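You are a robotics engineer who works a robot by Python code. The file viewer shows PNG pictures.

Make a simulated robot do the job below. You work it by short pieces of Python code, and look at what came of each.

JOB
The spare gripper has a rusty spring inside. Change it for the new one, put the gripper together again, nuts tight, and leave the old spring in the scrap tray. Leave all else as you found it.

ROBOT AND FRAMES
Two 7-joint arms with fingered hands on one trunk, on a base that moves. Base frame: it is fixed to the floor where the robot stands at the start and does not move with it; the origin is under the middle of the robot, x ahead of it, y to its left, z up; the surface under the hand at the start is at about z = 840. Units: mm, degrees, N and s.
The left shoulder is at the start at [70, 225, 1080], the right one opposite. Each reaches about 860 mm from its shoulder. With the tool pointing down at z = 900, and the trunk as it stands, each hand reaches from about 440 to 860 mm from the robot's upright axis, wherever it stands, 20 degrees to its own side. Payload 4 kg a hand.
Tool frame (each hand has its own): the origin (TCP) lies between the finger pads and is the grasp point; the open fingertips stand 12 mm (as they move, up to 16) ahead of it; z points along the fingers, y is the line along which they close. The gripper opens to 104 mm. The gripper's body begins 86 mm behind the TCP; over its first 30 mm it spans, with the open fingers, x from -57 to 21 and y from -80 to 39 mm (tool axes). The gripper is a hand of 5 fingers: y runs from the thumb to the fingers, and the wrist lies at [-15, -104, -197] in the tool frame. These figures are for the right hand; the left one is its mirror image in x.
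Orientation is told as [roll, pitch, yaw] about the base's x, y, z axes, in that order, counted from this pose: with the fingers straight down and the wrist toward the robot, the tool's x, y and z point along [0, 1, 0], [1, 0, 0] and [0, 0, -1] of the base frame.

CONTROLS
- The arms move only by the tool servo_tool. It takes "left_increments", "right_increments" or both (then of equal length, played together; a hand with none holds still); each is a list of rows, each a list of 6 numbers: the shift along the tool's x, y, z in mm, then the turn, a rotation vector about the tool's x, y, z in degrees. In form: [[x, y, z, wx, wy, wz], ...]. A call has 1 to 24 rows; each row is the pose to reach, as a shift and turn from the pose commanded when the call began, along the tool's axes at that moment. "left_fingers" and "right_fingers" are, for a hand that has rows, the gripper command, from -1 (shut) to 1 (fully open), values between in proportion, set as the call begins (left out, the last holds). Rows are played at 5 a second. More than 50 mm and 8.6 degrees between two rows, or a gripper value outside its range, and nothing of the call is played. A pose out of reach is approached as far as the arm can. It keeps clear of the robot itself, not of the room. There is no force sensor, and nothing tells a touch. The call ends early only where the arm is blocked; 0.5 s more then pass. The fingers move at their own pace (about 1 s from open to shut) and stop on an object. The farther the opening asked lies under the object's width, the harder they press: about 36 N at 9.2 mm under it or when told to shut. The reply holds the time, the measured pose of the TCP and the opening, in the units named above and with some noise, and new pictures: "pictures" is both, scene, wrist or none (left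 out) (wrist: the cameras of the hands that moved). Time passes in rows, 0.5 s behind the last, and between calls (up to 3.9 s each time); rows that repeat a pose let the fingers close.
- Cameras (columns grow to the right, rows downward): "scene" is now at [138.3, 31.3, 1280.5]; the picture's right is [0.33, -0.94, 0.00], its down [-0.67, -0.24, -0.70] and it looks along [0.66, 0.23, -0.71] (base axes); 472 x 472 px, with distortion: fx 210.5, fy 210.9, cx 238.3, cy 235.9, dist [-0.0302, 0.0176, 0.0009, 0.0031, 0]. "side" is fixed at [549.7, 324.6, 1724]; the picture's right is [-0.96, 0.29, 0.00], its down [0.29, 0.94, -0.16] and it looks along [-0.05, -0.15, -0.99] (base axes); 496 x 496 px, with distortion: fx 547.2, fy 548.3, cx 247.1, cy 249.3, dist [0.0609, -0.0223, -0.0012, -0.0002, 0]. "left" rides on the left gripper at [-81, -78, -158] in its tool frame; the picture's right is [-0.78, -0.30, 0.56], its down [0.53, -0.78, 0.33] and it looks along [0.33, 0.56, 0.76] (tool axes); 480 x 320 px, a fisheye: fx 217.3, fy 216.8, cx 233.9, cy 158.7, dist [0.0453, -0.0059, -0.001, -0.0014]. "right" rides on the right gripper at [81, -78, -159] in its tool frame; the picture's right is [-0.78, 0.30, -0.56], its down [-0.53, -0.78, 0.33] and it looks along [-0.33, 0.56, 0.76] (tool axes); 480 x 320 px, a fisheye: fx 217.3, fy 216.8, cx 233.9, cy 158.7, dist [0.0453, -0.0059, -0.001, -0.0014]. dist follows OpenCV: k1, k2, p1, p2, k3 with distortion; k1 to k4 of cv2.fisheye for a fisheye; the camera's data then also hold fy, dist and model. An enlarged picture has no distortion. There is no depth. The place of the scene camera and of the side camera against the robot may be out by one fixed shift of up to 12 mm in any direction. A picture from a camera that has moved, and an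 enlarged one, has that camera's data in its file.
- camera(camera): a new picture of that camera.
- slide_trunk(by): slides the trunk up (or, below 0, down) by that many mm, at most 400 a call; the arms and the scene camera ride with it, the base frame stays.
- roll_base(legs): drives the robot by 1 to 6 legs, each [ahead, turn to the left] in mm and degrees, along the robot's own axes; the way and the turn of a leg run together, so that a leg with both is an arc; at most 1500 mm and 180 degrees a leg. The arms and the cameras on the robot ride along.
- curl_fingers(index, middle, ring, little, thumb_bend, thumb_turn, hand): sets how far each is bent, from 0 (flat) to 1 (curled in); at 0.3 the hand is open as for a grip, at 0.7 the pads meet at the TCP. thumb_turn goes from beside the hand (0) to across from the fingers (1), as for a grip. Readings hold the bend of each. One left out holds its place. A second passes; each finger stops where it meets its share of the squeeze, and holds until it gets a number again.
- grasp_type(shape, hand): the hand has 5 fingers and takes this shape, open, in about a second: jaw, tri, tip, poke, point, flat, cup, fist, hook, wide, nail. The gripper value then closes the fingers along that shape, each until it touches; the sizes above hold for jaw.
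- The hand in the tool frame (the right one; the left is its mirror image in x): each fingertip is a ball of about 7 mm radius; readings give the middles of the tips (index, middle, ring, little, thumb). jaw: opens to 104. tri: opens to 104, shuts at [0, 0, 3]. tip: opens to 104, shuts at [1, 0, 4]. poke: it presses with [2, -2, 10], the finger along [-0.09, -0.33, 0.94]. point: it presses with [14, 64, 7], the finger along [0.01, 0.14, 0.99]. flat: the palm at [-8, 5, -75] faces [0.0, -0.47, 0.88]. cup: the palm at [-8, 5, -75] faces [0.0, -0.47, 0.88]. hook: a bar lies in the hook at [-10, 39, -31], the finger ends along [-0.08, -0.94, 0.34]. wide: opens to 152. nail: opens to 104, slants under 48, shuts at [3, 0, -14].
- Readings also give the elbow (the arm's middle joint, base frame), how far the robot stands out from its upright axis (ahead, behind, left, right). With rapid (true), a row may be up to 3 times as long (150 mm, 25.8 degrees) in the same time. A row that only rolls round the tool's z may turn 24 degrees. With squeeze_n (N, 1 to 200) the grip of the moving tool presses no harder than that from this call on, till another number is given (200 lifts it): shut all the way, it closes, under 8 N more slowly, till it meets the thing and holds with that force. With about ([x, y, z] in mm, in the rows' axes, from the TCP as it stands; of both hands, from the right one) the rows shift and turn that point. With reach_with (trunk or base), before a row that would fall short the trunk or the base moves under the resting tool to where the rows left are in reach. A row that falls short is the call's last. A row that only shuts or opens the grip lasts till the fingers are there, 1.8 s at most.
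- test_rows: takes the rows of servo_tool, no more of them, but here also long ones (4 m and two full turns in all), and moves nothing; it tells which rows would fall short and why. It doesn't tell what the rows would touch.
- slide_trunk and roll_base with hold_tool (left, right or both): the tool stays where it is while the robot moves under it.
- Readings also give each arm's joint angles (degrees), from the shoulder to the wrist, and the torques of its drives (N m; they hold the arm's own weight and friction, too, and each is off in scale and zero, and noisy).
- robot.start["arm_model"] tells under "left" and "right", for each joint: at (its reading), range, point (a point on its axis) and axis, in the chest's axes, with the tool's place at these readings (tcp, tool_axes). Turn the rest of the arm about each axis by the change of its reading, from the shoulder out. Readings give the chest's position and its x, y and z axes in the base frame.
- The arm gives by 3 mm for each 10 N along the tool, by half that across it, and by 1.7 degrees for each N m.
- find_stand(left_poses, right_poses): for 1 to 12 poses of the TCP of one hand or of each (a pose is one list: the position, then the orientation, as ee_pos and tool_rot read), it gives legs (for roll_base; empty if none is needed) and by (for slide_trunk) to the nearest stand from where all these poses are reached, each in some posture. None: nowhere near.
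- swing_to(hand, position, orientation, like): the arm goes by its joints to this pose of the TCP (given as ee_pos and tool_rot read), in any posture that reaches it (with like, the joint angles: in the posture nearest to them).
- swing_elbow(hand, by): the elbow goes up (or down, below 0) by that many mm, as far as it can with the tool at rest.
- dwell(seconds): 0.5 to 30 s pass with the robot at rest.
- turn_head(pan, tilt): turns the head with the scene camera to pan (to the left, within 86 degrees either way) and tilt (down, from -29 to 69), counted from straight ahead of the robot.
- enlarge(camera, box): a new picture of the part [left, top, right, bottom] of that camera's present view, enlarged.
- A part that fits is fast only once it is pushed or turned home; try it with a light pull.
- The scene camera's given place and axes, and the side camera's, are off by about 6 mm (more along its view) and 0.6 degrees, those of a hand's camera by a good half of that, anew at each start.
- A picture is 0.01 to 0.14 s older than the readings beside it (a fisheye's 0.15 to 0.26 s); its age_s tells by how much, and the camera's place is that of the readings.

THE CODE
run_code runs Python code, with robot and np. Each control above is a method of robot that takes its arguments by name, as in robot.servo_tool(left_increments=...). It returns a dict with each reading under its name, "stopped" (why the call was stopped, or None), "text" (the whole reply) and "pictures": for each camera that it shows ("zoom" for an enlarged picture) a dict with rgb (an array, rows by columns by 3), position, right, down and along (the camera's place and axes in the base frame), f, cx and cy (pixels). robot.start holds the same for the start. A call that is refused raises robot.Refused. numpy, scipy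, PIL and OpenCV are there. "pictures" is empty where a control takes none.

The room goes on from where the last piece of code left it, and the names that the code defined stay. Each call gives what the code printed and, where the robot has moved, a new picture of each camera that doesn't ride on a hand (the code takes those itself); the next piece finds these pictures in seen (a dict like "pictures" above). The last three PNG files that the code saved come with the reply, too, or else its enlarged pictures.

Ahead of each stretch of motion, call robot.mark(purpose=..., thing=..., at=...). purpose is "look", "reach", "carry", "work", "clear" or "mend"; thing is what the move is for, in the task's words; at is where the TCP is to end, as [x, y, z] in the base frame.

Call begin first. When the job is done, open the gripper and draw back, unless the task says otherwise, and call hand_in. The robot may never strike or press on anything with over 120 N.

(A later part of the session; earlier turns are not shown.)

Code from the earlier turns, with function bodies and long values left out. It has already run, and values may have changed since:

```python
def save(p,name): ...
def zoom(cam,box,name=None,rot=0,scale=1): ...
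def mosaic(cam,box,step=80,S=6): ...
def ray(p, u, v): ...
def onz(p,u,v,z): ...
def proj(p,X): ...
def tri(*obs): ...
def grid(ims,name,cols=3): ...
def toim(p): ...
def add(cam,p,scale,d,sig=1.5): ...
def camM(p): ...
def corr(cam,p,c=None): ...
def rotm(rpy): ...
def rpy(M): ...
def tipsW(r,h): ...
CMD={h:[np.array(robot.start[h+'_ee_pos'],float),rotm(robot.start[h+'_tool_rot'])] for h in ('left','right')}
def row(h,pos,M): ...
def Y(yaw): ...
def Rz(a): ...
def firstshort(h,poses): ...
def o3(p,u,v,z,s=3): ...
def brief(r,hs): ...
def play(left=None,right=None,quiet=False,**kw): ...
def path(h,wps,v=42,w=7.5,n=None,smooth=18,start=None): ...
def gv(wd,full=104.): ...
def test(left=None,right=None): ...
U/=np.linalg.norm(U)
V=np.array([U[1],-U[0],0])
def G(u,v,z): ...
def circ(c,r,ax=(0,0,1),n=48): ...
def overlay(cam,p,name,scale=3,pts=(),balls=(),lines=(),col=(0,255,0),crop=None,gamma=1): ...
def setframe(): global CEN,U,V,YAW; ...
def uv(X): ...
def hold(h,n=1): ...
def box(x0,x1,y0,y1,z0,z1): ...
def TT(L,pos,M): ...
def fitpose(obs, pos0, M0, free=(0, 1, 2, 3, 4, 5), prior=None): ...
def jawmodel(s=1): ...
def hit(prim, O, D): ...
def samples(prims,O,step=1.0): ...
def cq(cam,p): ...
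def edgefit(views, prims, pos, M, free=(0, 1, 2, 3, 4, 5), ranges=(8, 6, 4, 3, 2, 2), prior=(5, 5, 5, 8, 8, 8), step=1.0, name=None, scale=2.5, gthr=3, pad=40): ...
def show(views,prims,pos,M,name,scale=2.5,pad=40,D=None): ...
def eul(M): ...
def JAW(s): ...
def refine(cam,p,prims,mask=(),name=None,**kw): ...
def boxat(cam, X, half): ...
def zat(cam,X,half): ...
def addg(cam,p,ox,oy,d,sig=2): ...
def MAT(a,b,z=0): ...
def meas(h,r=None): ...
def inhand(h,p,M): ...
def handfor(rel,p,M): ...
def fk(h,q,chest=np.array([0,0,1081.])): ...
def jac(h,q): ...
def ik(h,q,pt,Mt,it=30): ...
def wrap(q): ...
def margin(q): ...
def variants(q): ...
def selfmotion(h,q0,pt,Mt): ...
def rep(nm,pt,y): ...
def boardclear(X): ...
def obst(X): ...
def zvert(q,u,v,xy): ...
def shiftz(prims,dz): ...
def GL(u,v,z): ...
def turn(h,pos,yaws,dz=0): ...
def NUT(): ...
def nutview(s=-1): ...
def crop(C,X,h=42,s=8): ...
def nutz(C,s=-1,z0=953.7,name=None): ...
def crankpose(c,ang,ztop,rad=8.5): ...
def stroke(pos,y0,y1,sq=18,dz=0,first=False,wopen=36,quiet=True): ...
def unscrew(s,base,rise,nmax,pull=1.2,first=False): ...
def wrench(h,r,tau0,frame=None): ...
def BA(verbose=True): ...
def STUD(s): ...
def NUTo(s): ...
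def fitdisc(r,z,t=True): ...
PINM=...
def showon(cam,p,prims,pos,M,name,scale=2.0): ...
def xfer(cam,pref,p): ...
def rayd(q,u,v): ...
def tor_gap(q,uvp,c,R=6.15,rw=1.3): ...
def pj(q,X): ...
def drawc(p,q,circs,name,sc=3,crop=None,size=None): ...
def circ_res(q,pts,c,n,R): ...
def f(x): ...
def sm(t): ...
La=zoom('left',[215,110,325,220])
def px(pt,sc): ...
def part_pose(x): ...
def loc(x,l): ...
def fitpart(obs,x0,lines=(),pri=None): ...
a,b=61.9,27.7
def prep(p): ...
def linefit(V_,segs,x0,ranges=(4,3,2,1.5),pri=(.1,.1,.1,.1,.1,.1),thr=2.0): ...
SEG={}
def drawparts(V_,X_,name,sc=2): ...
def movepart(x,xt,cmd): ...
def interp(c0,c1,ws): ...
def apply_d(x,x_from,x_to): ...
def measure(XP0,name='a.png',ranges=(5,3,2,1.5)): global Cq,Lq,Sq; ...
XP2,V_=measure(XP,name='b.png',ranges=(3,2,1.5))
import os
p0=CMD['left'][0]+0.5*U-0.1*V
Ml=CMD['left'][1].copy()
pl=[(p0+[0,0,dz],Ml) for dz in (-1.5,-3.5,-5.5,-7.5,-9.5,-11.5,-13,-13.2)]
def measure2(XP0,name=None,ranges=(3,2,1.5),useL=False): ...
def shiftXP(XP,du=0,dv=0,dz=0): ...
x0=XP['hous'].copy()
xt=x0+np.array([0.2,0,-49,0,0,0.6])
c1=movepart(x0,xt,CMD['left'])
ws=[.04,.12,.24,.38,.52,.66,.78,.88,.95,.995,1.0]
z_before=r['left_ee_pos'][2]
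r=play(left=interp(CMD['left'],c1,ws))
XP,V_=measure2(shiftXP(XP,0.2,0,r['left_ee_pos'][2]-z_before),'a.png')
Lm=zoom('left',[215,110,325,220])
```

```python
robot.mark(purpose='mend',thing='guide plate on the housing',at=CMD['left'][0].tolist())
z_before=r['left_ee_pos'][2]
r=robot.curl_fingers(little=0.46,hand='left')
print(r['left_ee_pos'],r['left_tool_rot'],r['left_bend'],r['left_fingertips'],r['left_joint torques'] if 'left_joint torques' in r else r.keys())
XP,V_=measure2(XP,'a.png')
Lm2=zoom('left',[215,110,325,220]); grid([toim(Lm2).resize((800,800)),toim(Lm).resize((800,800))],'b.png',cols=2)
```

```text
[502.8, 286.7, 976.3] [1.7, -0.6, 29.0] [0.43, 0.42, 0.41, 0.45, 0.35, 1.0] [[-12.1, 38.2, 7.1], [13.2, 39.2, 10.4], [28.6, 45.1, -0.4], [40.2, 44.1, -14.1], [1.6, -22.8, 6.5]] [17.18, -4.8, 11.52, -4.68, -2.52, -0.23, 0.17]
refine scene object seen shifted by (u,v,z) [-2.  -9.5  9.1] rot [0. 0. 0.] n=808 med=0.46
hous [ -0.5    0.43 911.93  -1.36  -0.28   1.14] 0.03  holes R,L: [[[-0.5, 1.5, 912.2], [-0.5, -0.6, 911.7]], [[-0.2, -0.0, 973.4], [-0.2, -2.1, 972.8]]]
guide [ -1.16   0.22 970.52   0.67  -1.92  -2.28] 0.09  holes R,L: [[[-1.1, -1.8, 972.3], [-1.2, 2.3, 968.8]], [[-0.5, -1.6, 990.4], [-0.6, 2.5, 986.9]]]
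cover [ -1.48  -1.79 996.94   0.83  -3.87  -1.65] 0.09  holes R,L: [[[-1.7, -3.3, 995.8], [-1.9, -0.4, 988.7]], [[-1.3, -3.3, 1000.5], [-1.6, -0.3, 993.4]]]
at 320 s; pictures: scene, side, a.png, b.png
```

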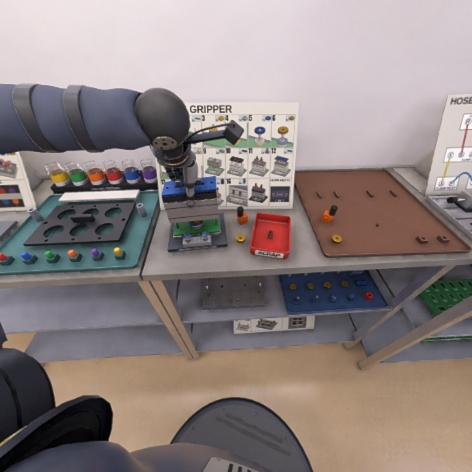

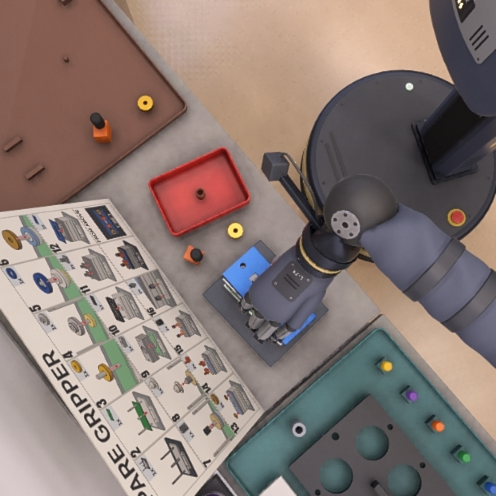

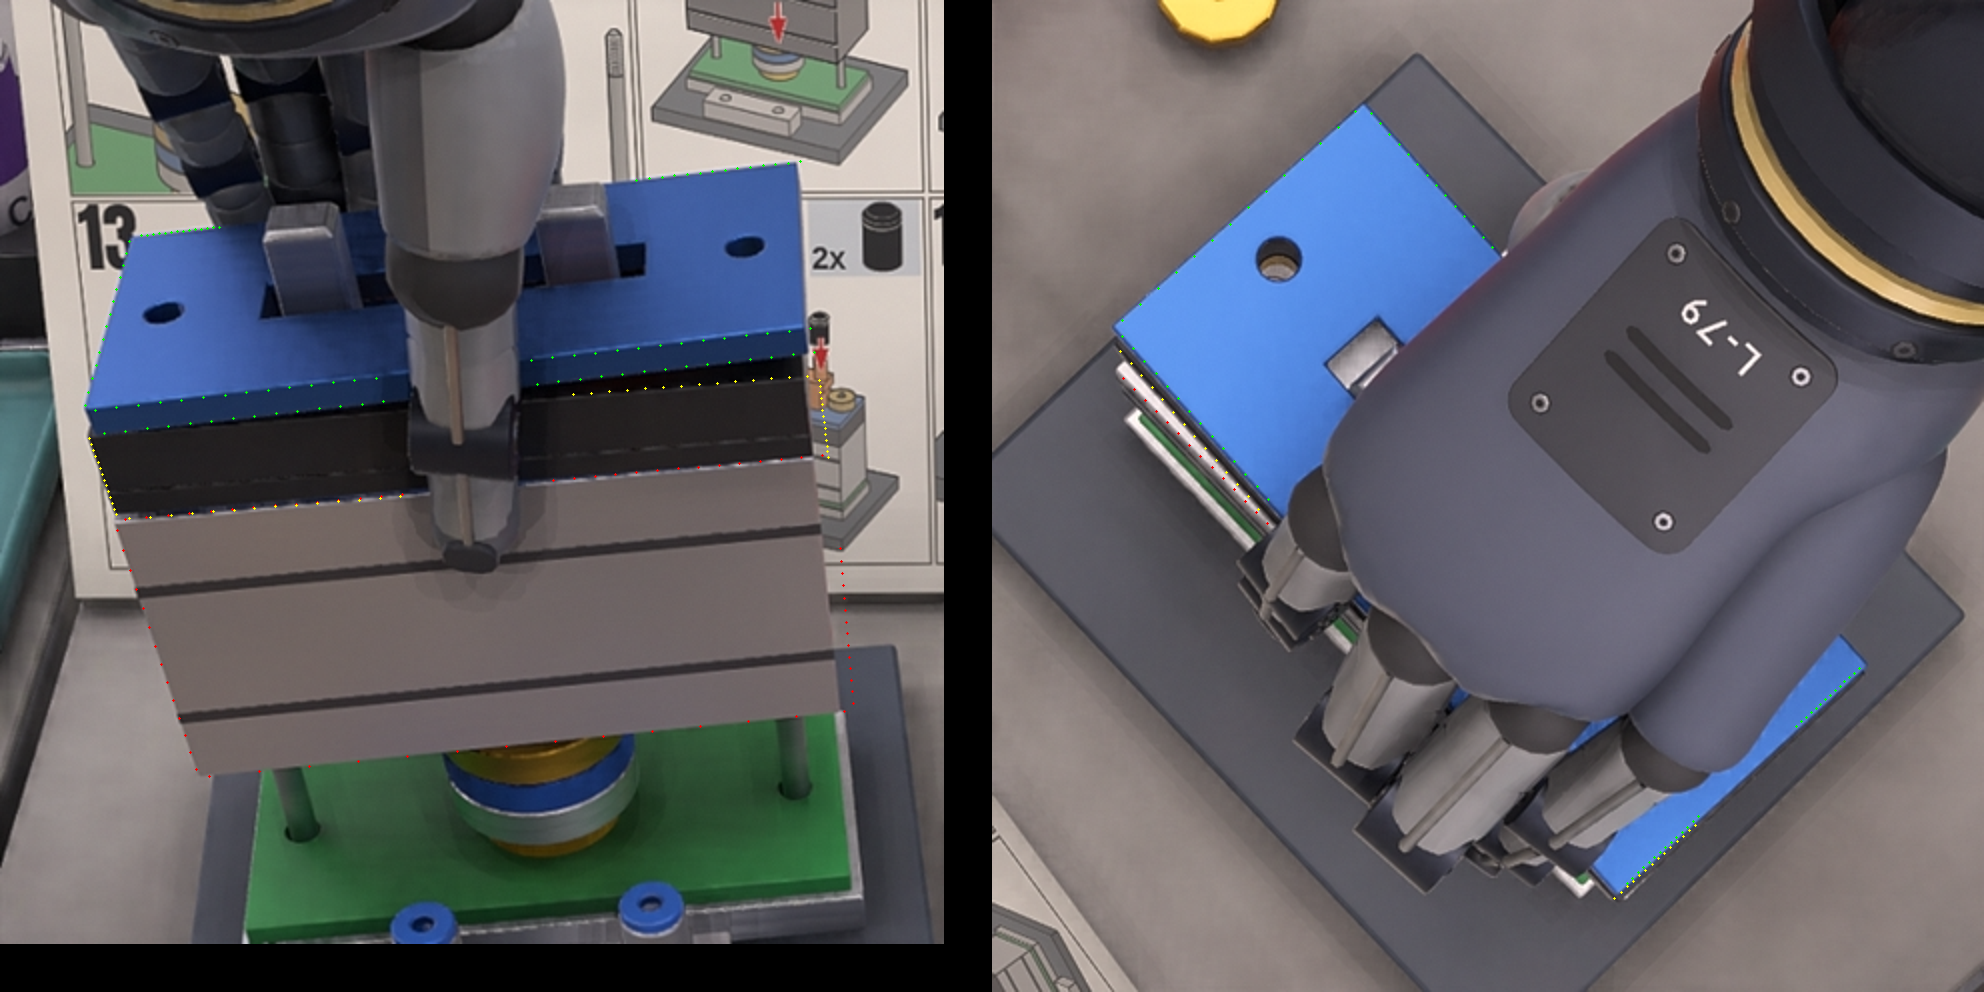

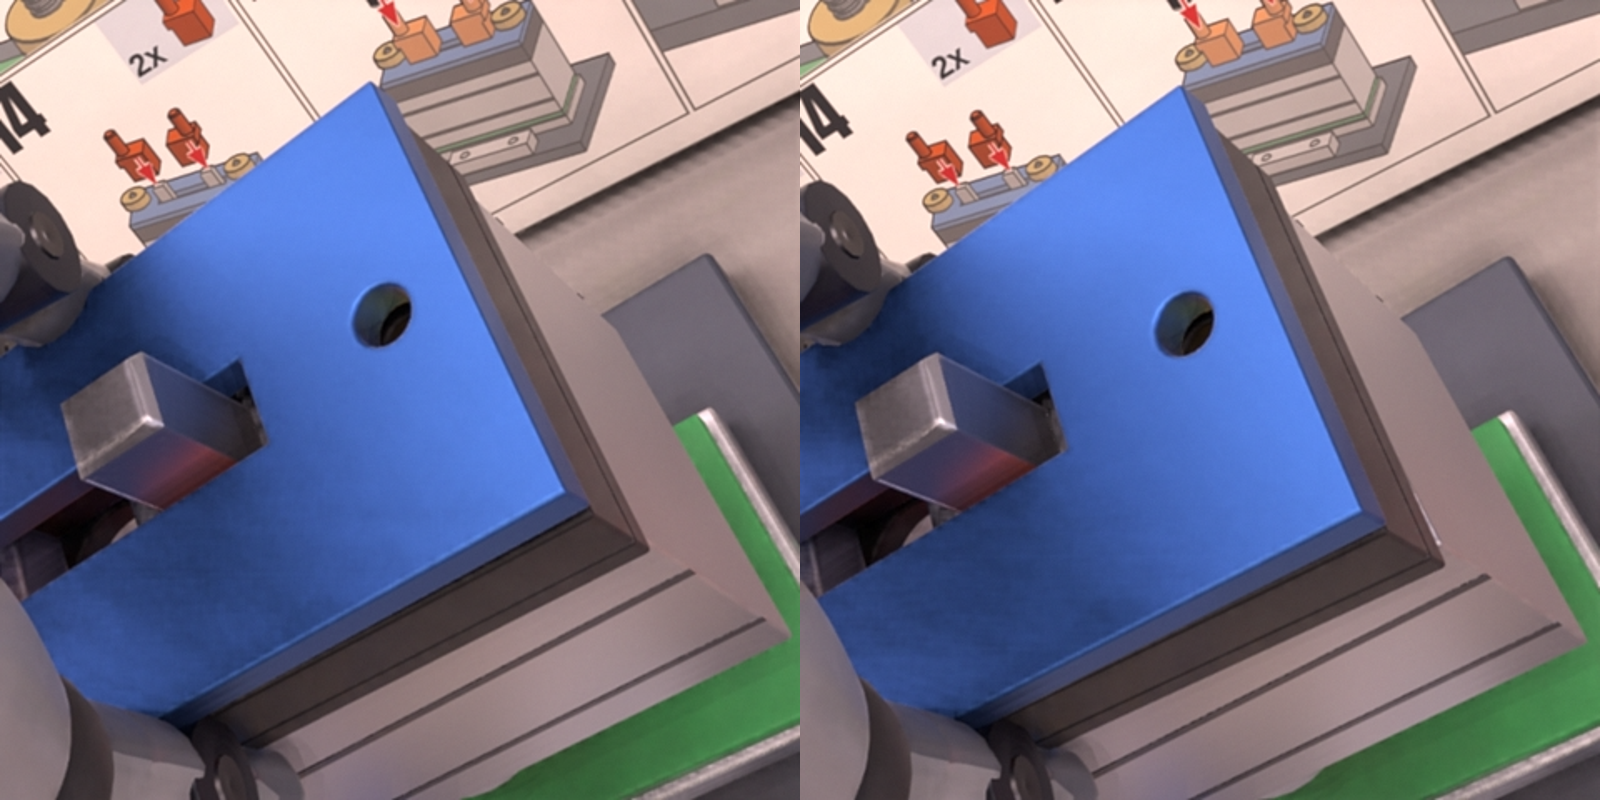

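```python
def fixq(cam,p):
    p.pop('_q',None); q=dict(corr(cam,p))
    sh={'side':(0.6,0.8,0),'scene':(0.15,-0.62,0.57)}[cam]
    q['position']=np.array(q['position'])-sh[0]*U-sh[1]*V-np.array([0,0,sh[2]]); p['_q']=q; return p
def measure2(XP0,name=None,ranges=(3,2,1.5)):
    zc=XP0['hous'][2]
    Sm=fixq('side',zat('side',G(0,0,zc+83),58)); Cm=fixq('scene',zat('scene',G(0,-10,zc+48),33))
    V_={'C':Cm,'S':Sm}
    xc_,med,n=linefit(V_,SEG['cover'],XP0['cover'],ranges=(10,8,6,4)+tuple(ranges),pri=(.05,)*6)
    xh_,med2,n2=linefit(V_,SEG['hous'],XP0['hous'],ranges=(6,4)+tuple(ranges),pri=(.1,.1,.1,.3,.1,.3))
    xg_,med3,n3=linefit(V_,SEG['guide'],apply_d(XP0['guide'],XP0['cover'],xc_),ranges=(3,2,1.5),pri=(.2,.2,1,.5,.5,.2))
    out={'hous':xh_,'guide':xg_,'cover':xc_}
    for nm,m_,zs in (('hous',med2,(0,61.2)),('guide',med3,(0,18.1)),('cover',med,(-4.7,0))):
        print(nm,out[nm].round(2),round(m_,2),' holes R,L:',[[(uv(loc(out[nm],(su*52,0,z)))-[su*52,0,0]).round(1).tolist() for su in (-1,1)] for z in zs])
    if name: drawparts(V_,out,name)
    return out,V_
XP={'hous':np.array([-0.35,0.03,912.7,0,-0.8,0.3]),'guide':np.array([-1.2,0.3,973.8,-0.3,-2.6,-2.2]),'cover':np.array([-1.5,-1.7,1000,0,-3.9,-1.65])}
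XP,V_=measure2(XP,'a.png')
Sa=zat('side',G(-52,10,980),20); Sb=zat('side',G(58,5,985),22)
grid([toim(Sa).resize((900,900)),toim(Sb).resize((900,900))],'b.png',cols=2)
```

```text
hous [ -1.11  -1.24 913.43  -0.05  -1.4   -0.39] 0.07  holes R,L: [[[-1.1, -1.6, 914.7], [-1.1, -0.9, 912.2]], [[0.4, -1.6, 975.9], [0.4, -0.9, 973.3]]]
guide [ -0.71   0.47 972.99  -0.15  -2.01  -2.01] 0.06  holes R,L: [[[-0.6, -1.4, 974.8], [-0.8, 2.3, 971.2]], [[0.0, -1.4, 992.9], [-0.1, 2.3, 989.3]]]
cover [ -1.25  -1.55 999.63   0.05  -3.84  -1.68] 0.08  holes R,L: [[[-1.4, -3.1, 998.4], [-1.7, -0.0, 991.4]], [[-1.1, -3.1, 1003.1], [-1.4, -0.0, 996.1]]]
at 320 s; pictures: a.png, b.png
```

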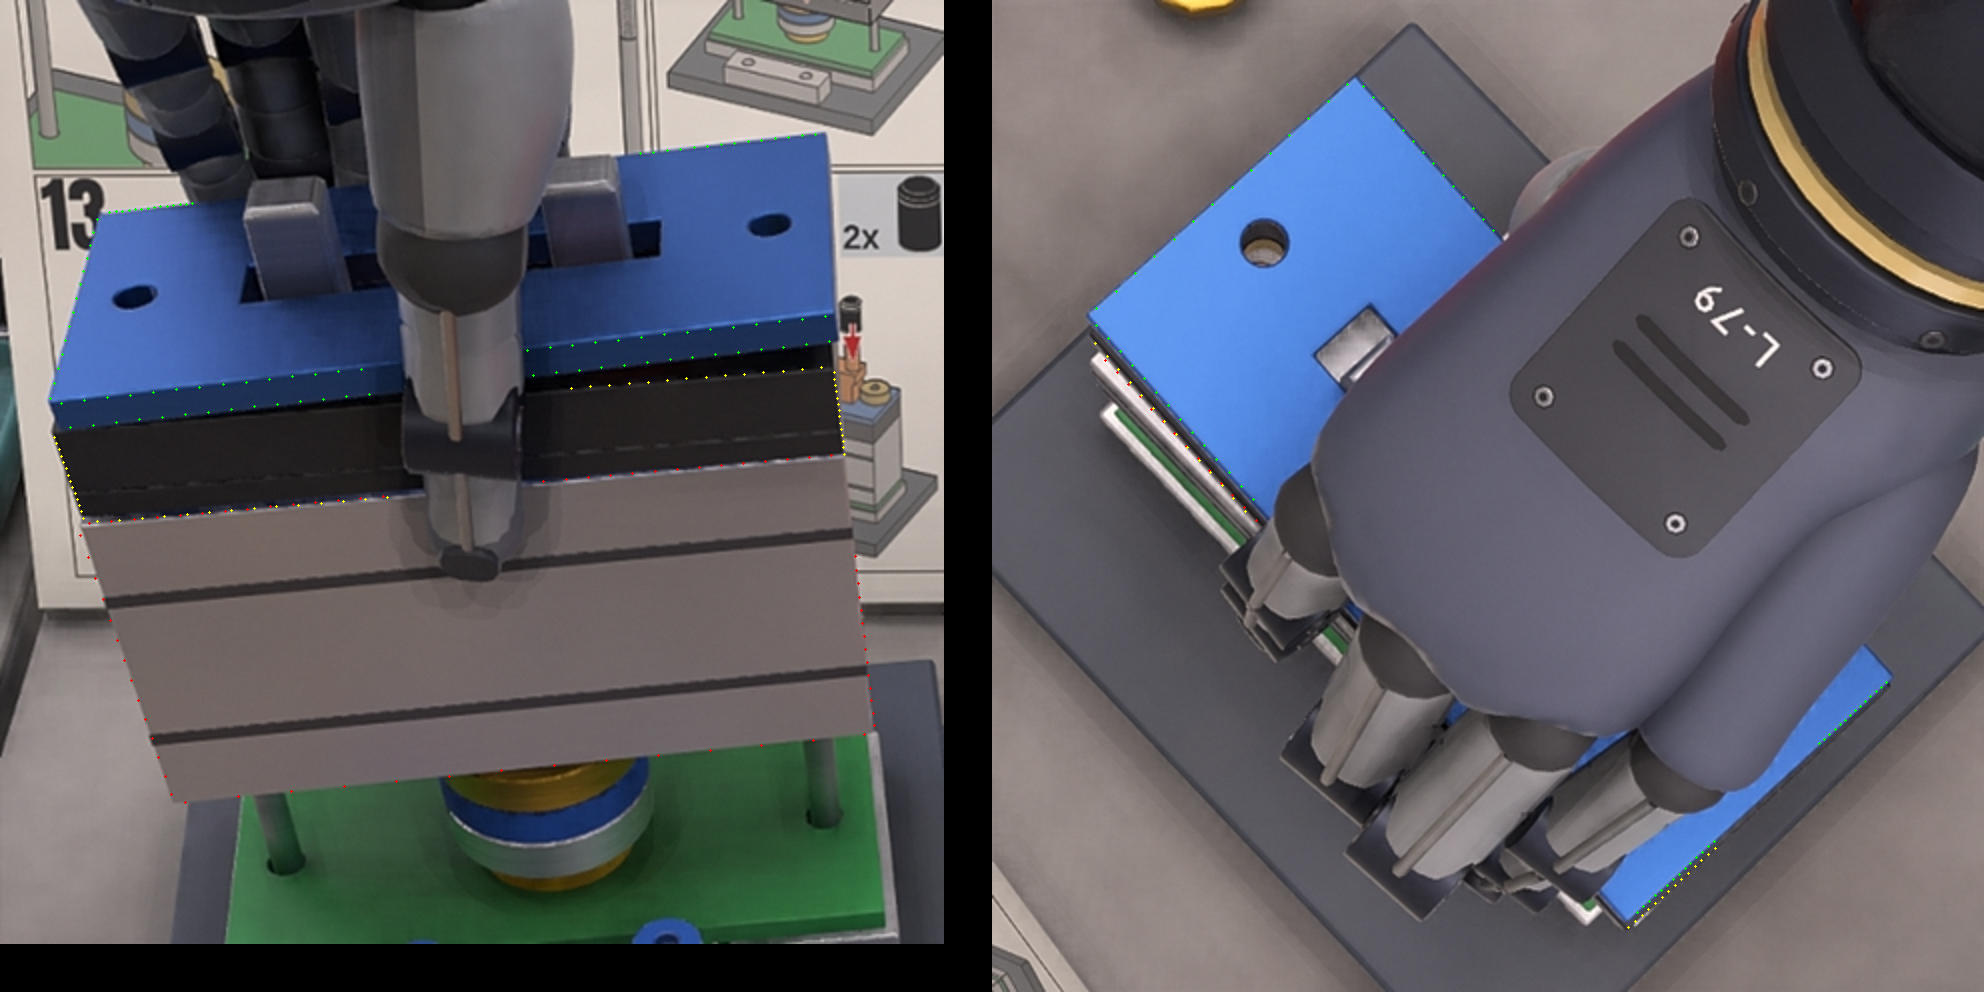

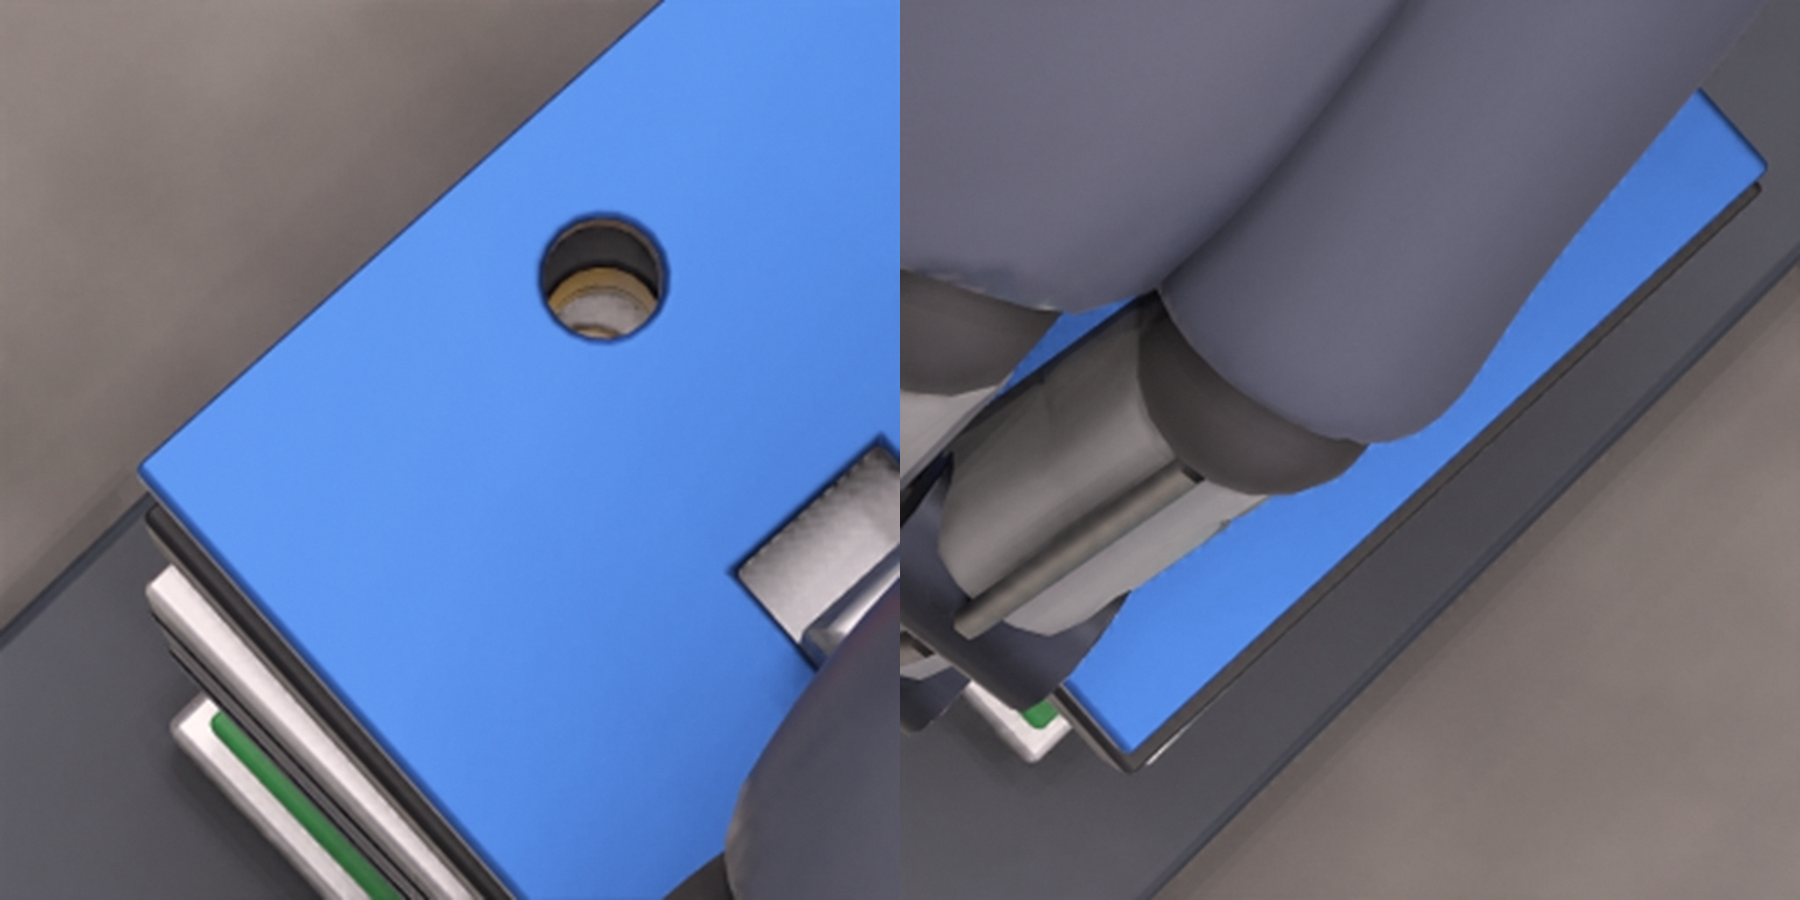

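```python
r=robot.curl_fingers(little=0.51,hand='left')
print(r['left_ee_pos'],r['left_tool_rot'],r['left_bend'],r['left_fingertips'],r['left_joint torques'])
XP['hous']=np.array([-0.35,0.0,912.5,0,-0.8,0.4])
XP,V_=measure2(XP,'a.png')
Lm=Lm2; Lm2=zoom('left',[215,110,325,220]); grid([toim(Lm2).resize((800,800)),toim(Lm).resize((800,800))],'b.png',cols=2)
```

```text
[502.6, 286.8, 976.5] [1.6, -0.5, 29.0] [0.43, 0.42, 0.41, 0.47, 0.35, 1.0] [[-10.6, 38.2, 7.2], [13.2, 39.2, 10.4], [28.6, 45.1, -0.4], [45.6, 39.3, -12.1], [1.6, -22.8, 6.5]] [17.41, -4.2, 11.22, -4.22, -2.43, -0.14, 0.23]
hous [ -0.49  -0.23 912.84  -0.57  -1.05   0.54] 0.09  holes R,L: [[[-0.5, 0.3, 913.8], [-0.5, -0.7, 911.9]], [[0.6, -0.4, 975.0], [0.6, -1.3, 973.1]]]
guide [ -0.34  -0.2  973.26  -0.12  -1.34   0.59] 0.1  holes R,L: [[[-0.3, 0.3, 974.5], [-0.4, -0.7, 972.0]], [[0.1, 0.3, 992.6], [0.1, -0.8, 990.1]]]
cover [ -0.81  -2.3  999.96  -0.18  -2.88   1.21] 0.12  holes R,L: [[[-1.0, -1.2, 997.9], [-1.1, -3.4, 992.7]], [[-0.7, -1.2, 1002.6], [-0.9, -3.4, 997.4]]]
at 321 s; pictures: scene, side, a.png, b.png
```

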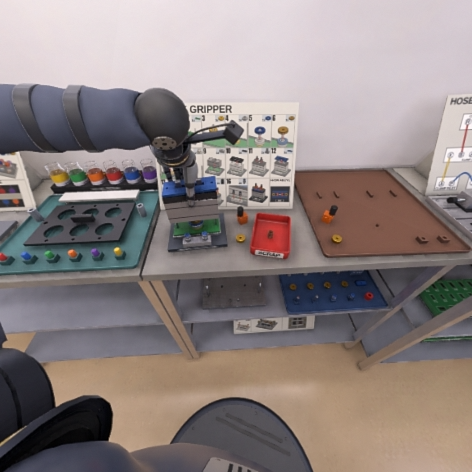

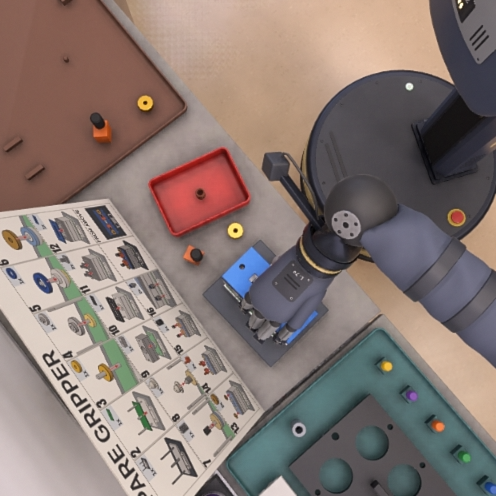

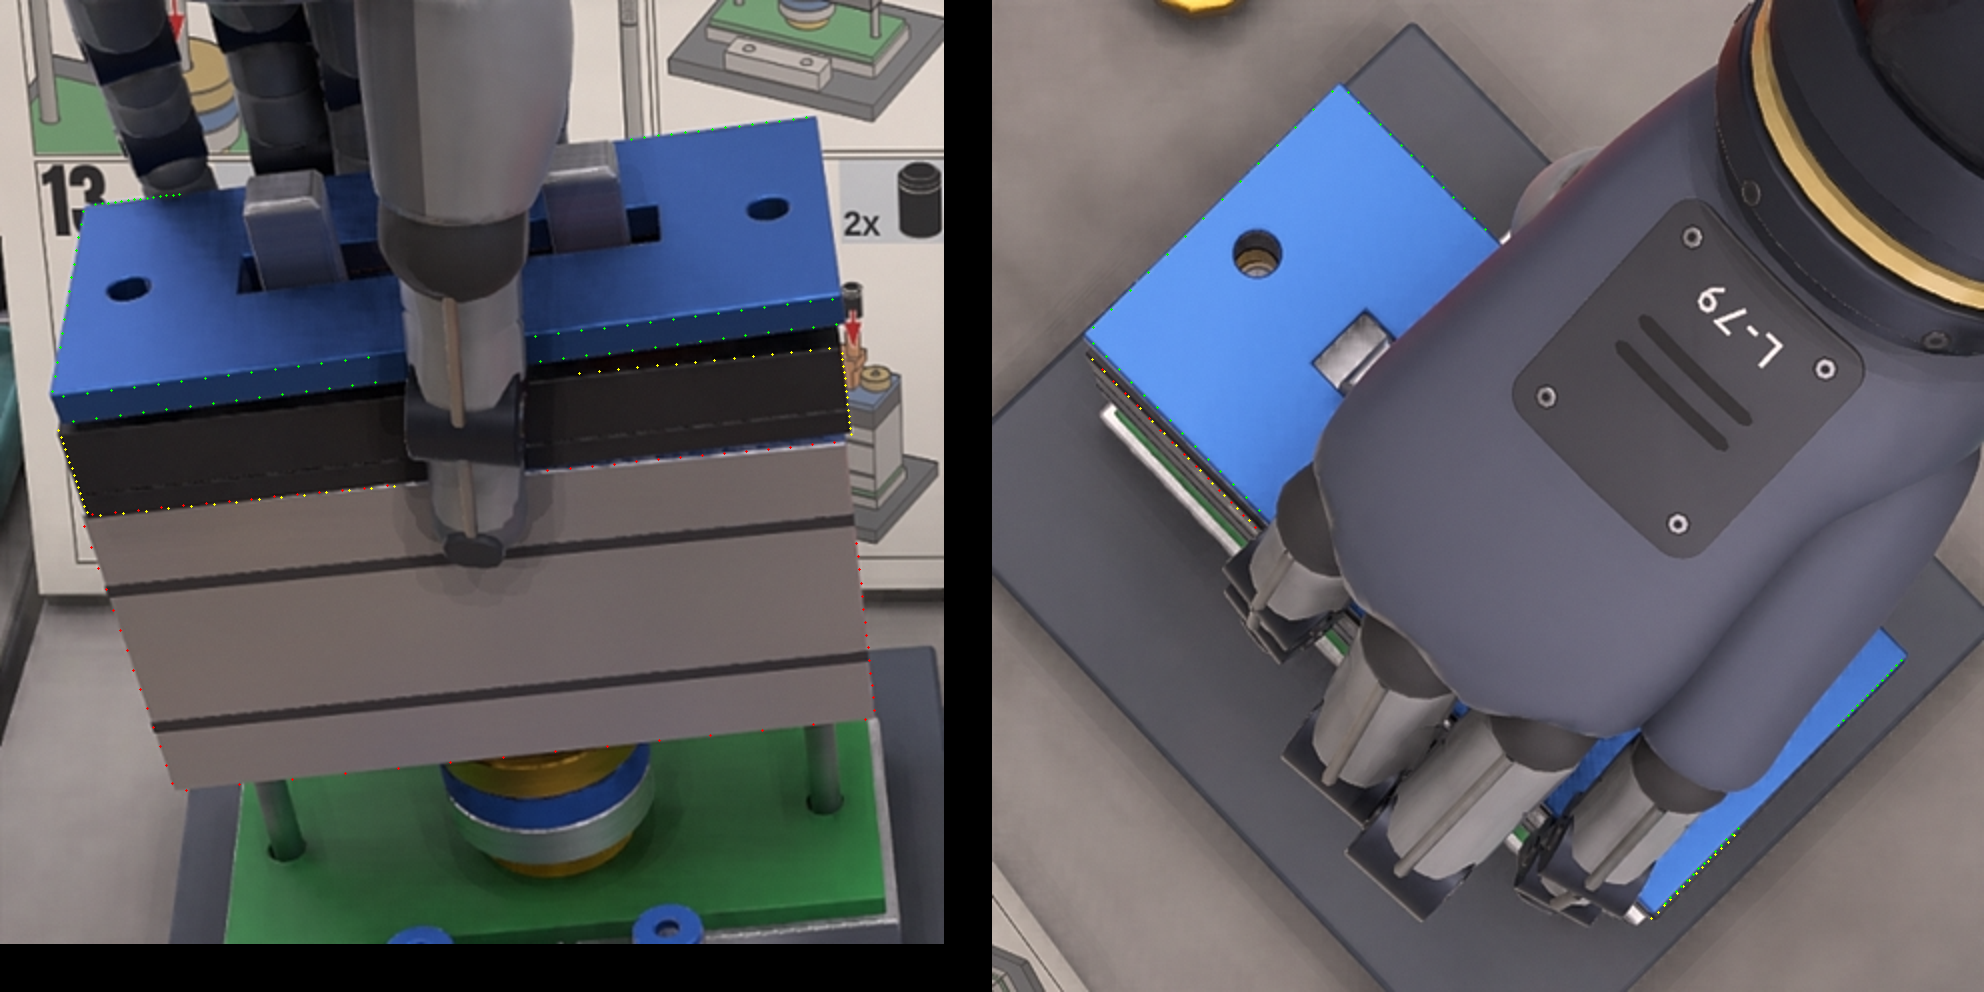

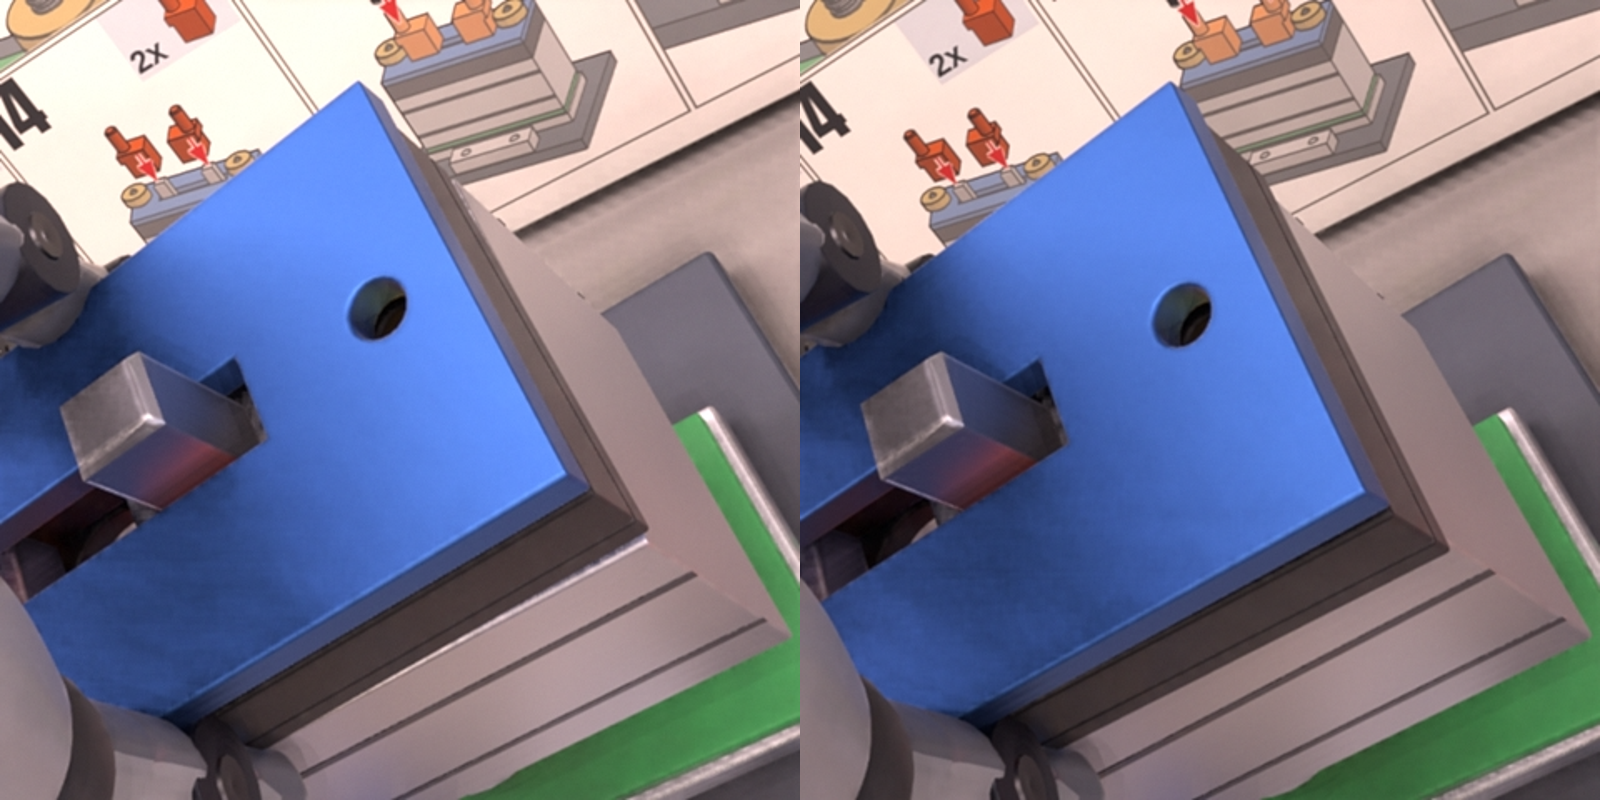

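```python
robot.mark(purpose='carry',thing='housing with guide and cover',at=[503.7,287,927])
p0=CMD['left'][0]+0.3*V+0.2*U; Ml=CMD['left'][1].copy()
z_before=r['left_ee_pos'][2]
r=play(left=[(p0+[0,0,dz],Ml) for dz in (-1.5,-3.5,-5.5,-7.5,-10,-12.5,-14.5,-14.7)])
XP,V_=measure2(shiftXP(XP,0,0,r['left_ee_pos'][2]-z_before),'a.png')
Lm=Lm2; Lm2=zoom('left',[215,110,325,220]); grid([toim(Lm2).resize((800,800)),toim(Lm).resize((800,800))],'b.png',cols=2)
```

```text
t=322.7 left pos [503.5 286.  963. ] rot [1.9, -0.7, 28.9] dpos [-0.3 -1.3  2.2] drot [ 0.1  0.1 -0.2] w 49.3 stopped None
   tips [[-12.0, 39.6, 6.6], [13.2, 39.2, 10.4], [28.6, 45.1, -0.4], [47.3, 39.2, -11.9], [1.6, -22.8, 6.5]] q [125.5, 58.4, -116.1, 122.2, 69.8, -86.1, 90.2] tau [13.58, -3.38, 8.24, -2.57, -1.2, -0.4, 0.16]
hous [  0.31  -0.77 899.38  -0.34   1.02   0.7 ] 0.08  holes R,L: [[[0.3, -0.1, 898.5], [0.3, -1.4, 900.3]], [[-0.8, -0.5, 959.6], [-0.8, -1.8, 961.5]]]
guide [  0.59   0.89 960.97  -6.13   5.82   1.37] 0.06  holes R,L: [[[0.9, 2.4, 955.8], [0.3, -0.6, 966.2]], [[-1.0, 0.5, 973.7], [-1.5, -2.5, 984.1]]]
cover [ -2.03  -2.88 988.02  -6.22   3.33   1.8 ] 0.16  holes R,L: [[[-1.6, -0.6, 980.4], [-1.9, -4.2, 986.3]], [[-1.9, -1.1, 985.1], [-2.1, -4.7, 990.9]]]
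at 323 s; pictures: scene, side, a.png, b.png
```

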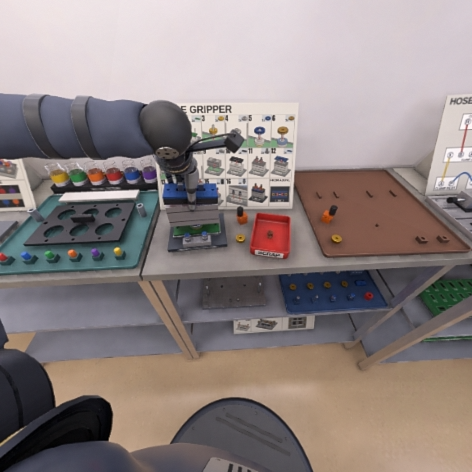

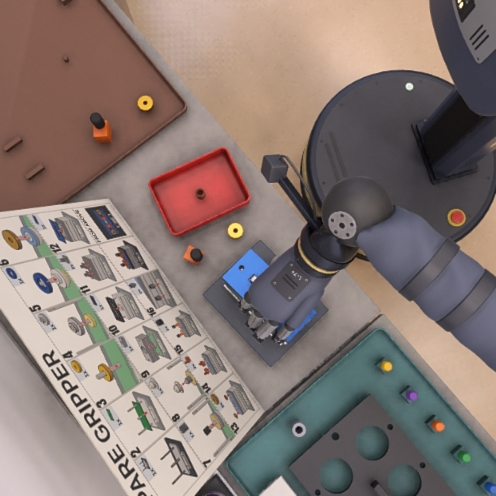

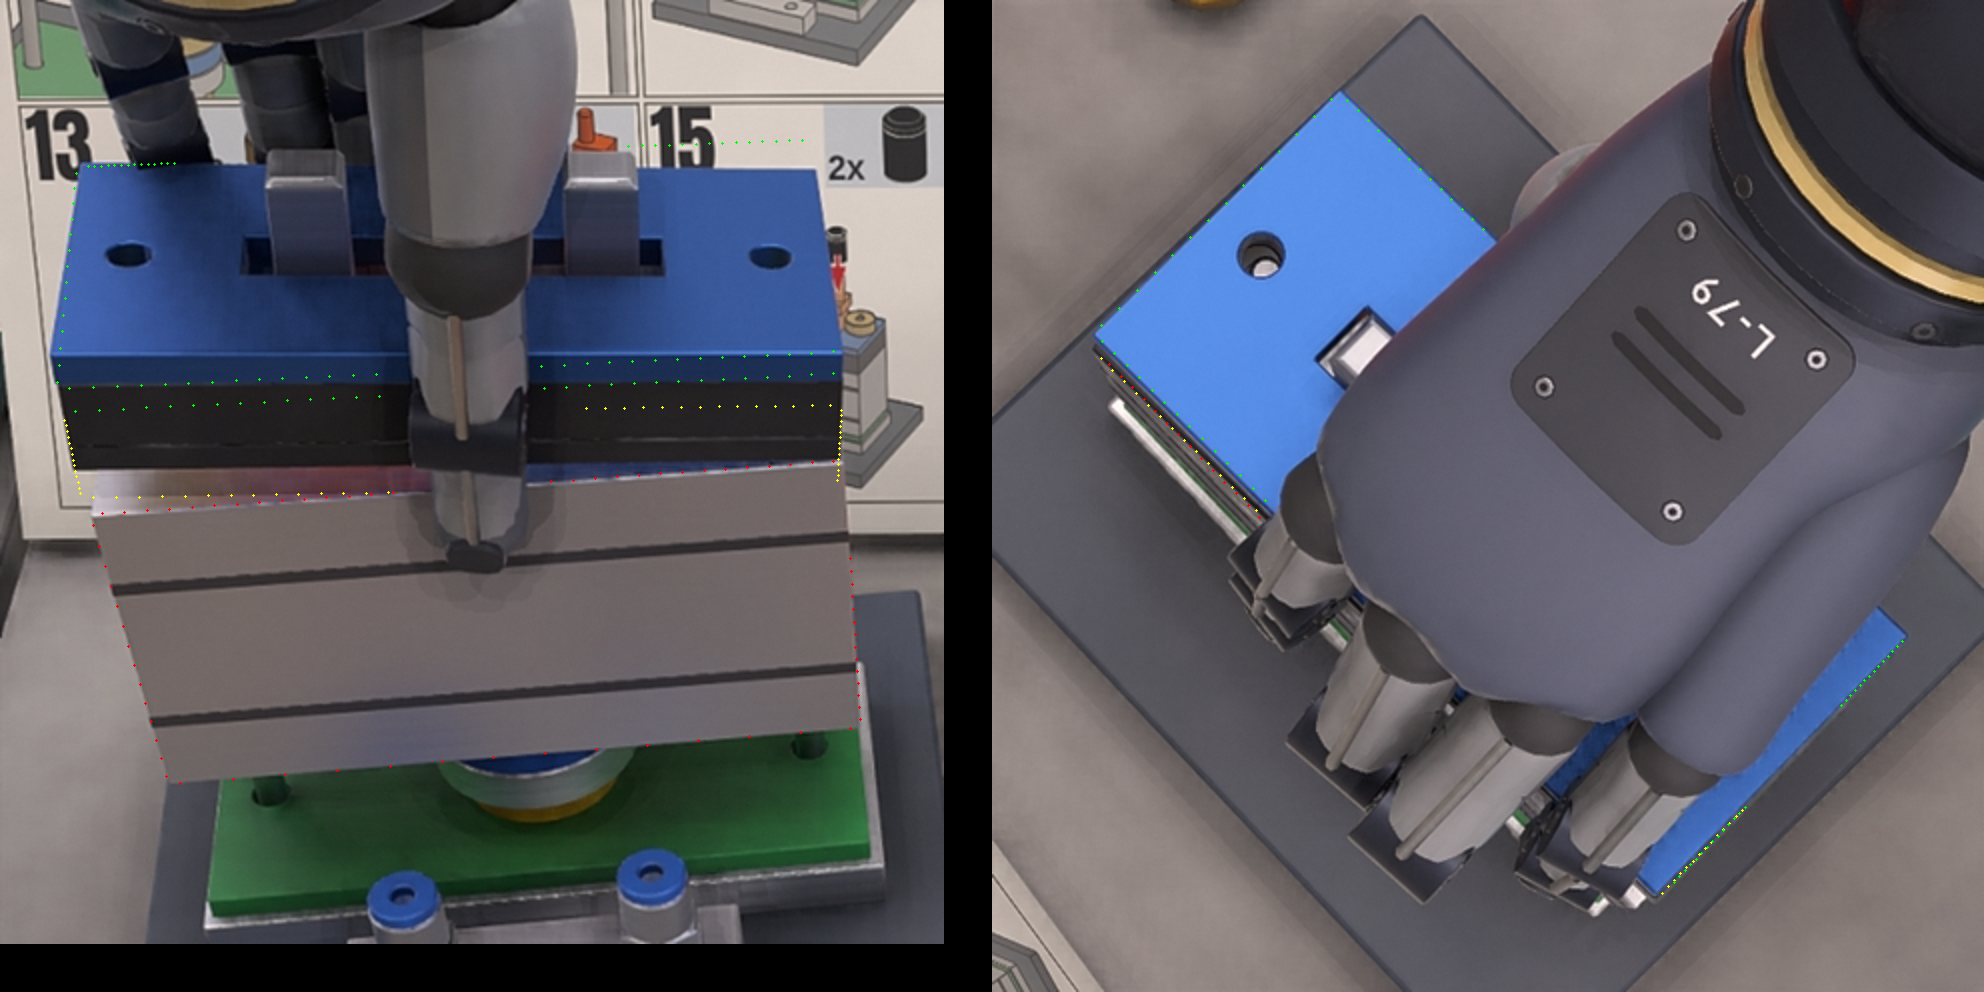

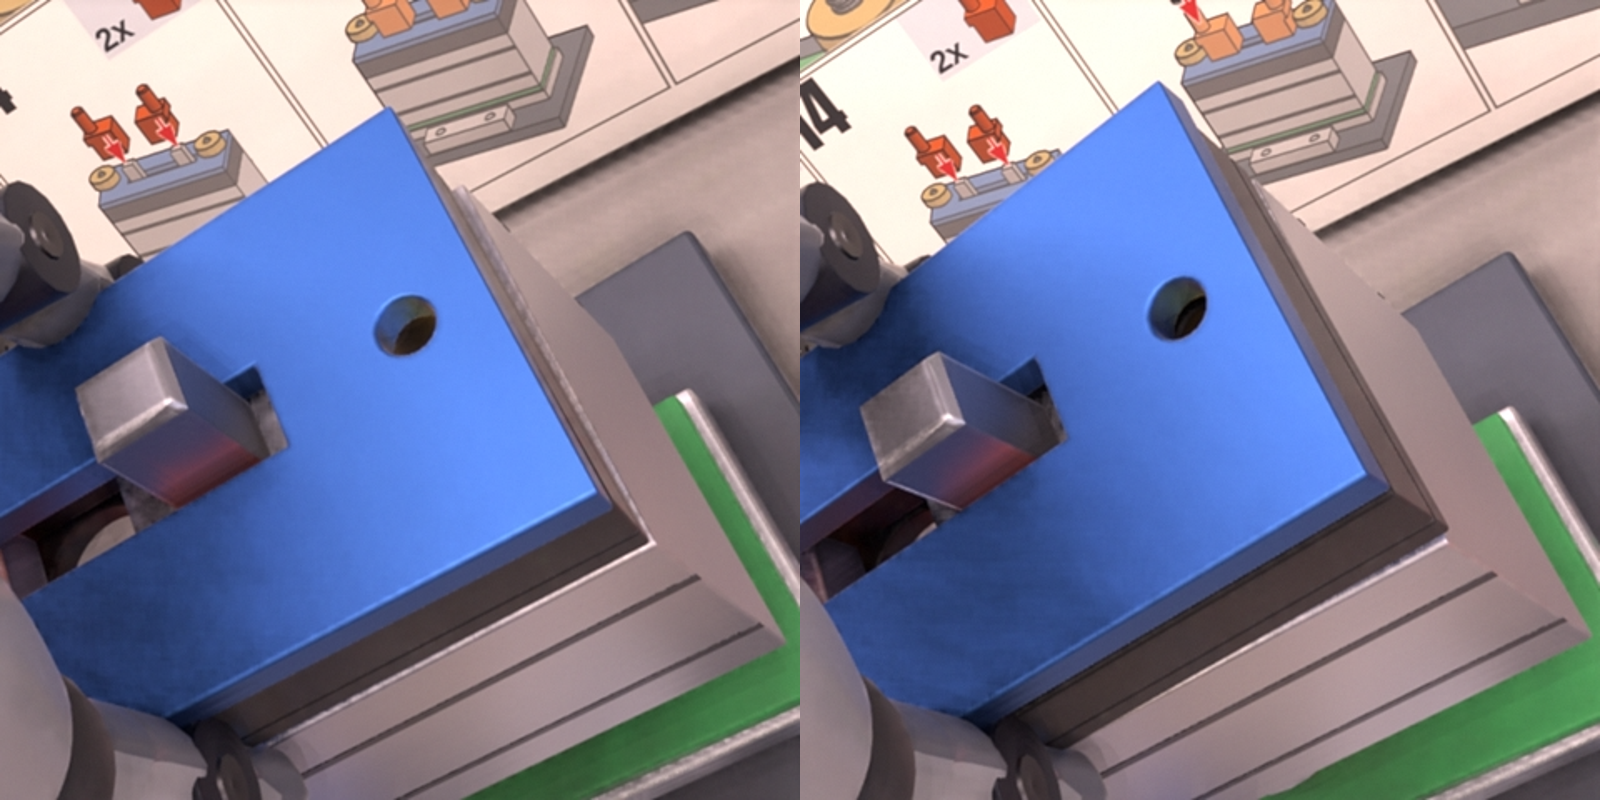

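```python
X0={'hous':np.array([0.3,-0.3,899.4,-0.3,1.0,0.6]),'guide':np.array([-0.5,-1,964.5,0,5,1.5]),'cover':np.array([-2.2,-2.5,987.5,0,5,1.8])}
XP,V_=measure2(X0,'a.png')
Sa=zat('side',G(-52,10,980),20); Sb=zat('side',G(58,5,985),22)
Cb=zat('scene',G(45,-10,970),16)
grid([toim(Sa).resize((800,800)),toim(Sb).resize((800,800)),toim(Cb).resize((800,800))],'b.png',cols=3)
```

```text
hous [  0.33  -0.8  899.41  -0.35   1.05   0.75] 0.07  holes R,L: [[[0.3, -0.1, 898.5], [0.3, -1.5, 900.4]], [[-0.8, -0.5, 959.6], [-0.8, -1.9, 961.6]]]
guide [  0.23  -0.27 964.72  -1.95   6.64   1.26] 0.07  holes R,L: [[[0.6, 1.0, 958.7], [-0.1, -1.5, 970.7]], [[-1.5, 0.4, 976.7], [-2.2, -2.1, 988.7]]]
cover [ -2.42  -2.64 987.78  -0.74   6.12   1.48] 0.13  holes R,L: [[[-1.6, -1.2, 977.6], [-2.2, -4.0, 988.6]], [[-2.1, -1.3, 982.3], [-2.7, -4.0, 993.3]]]
at 323 s; pictures: a.png
```

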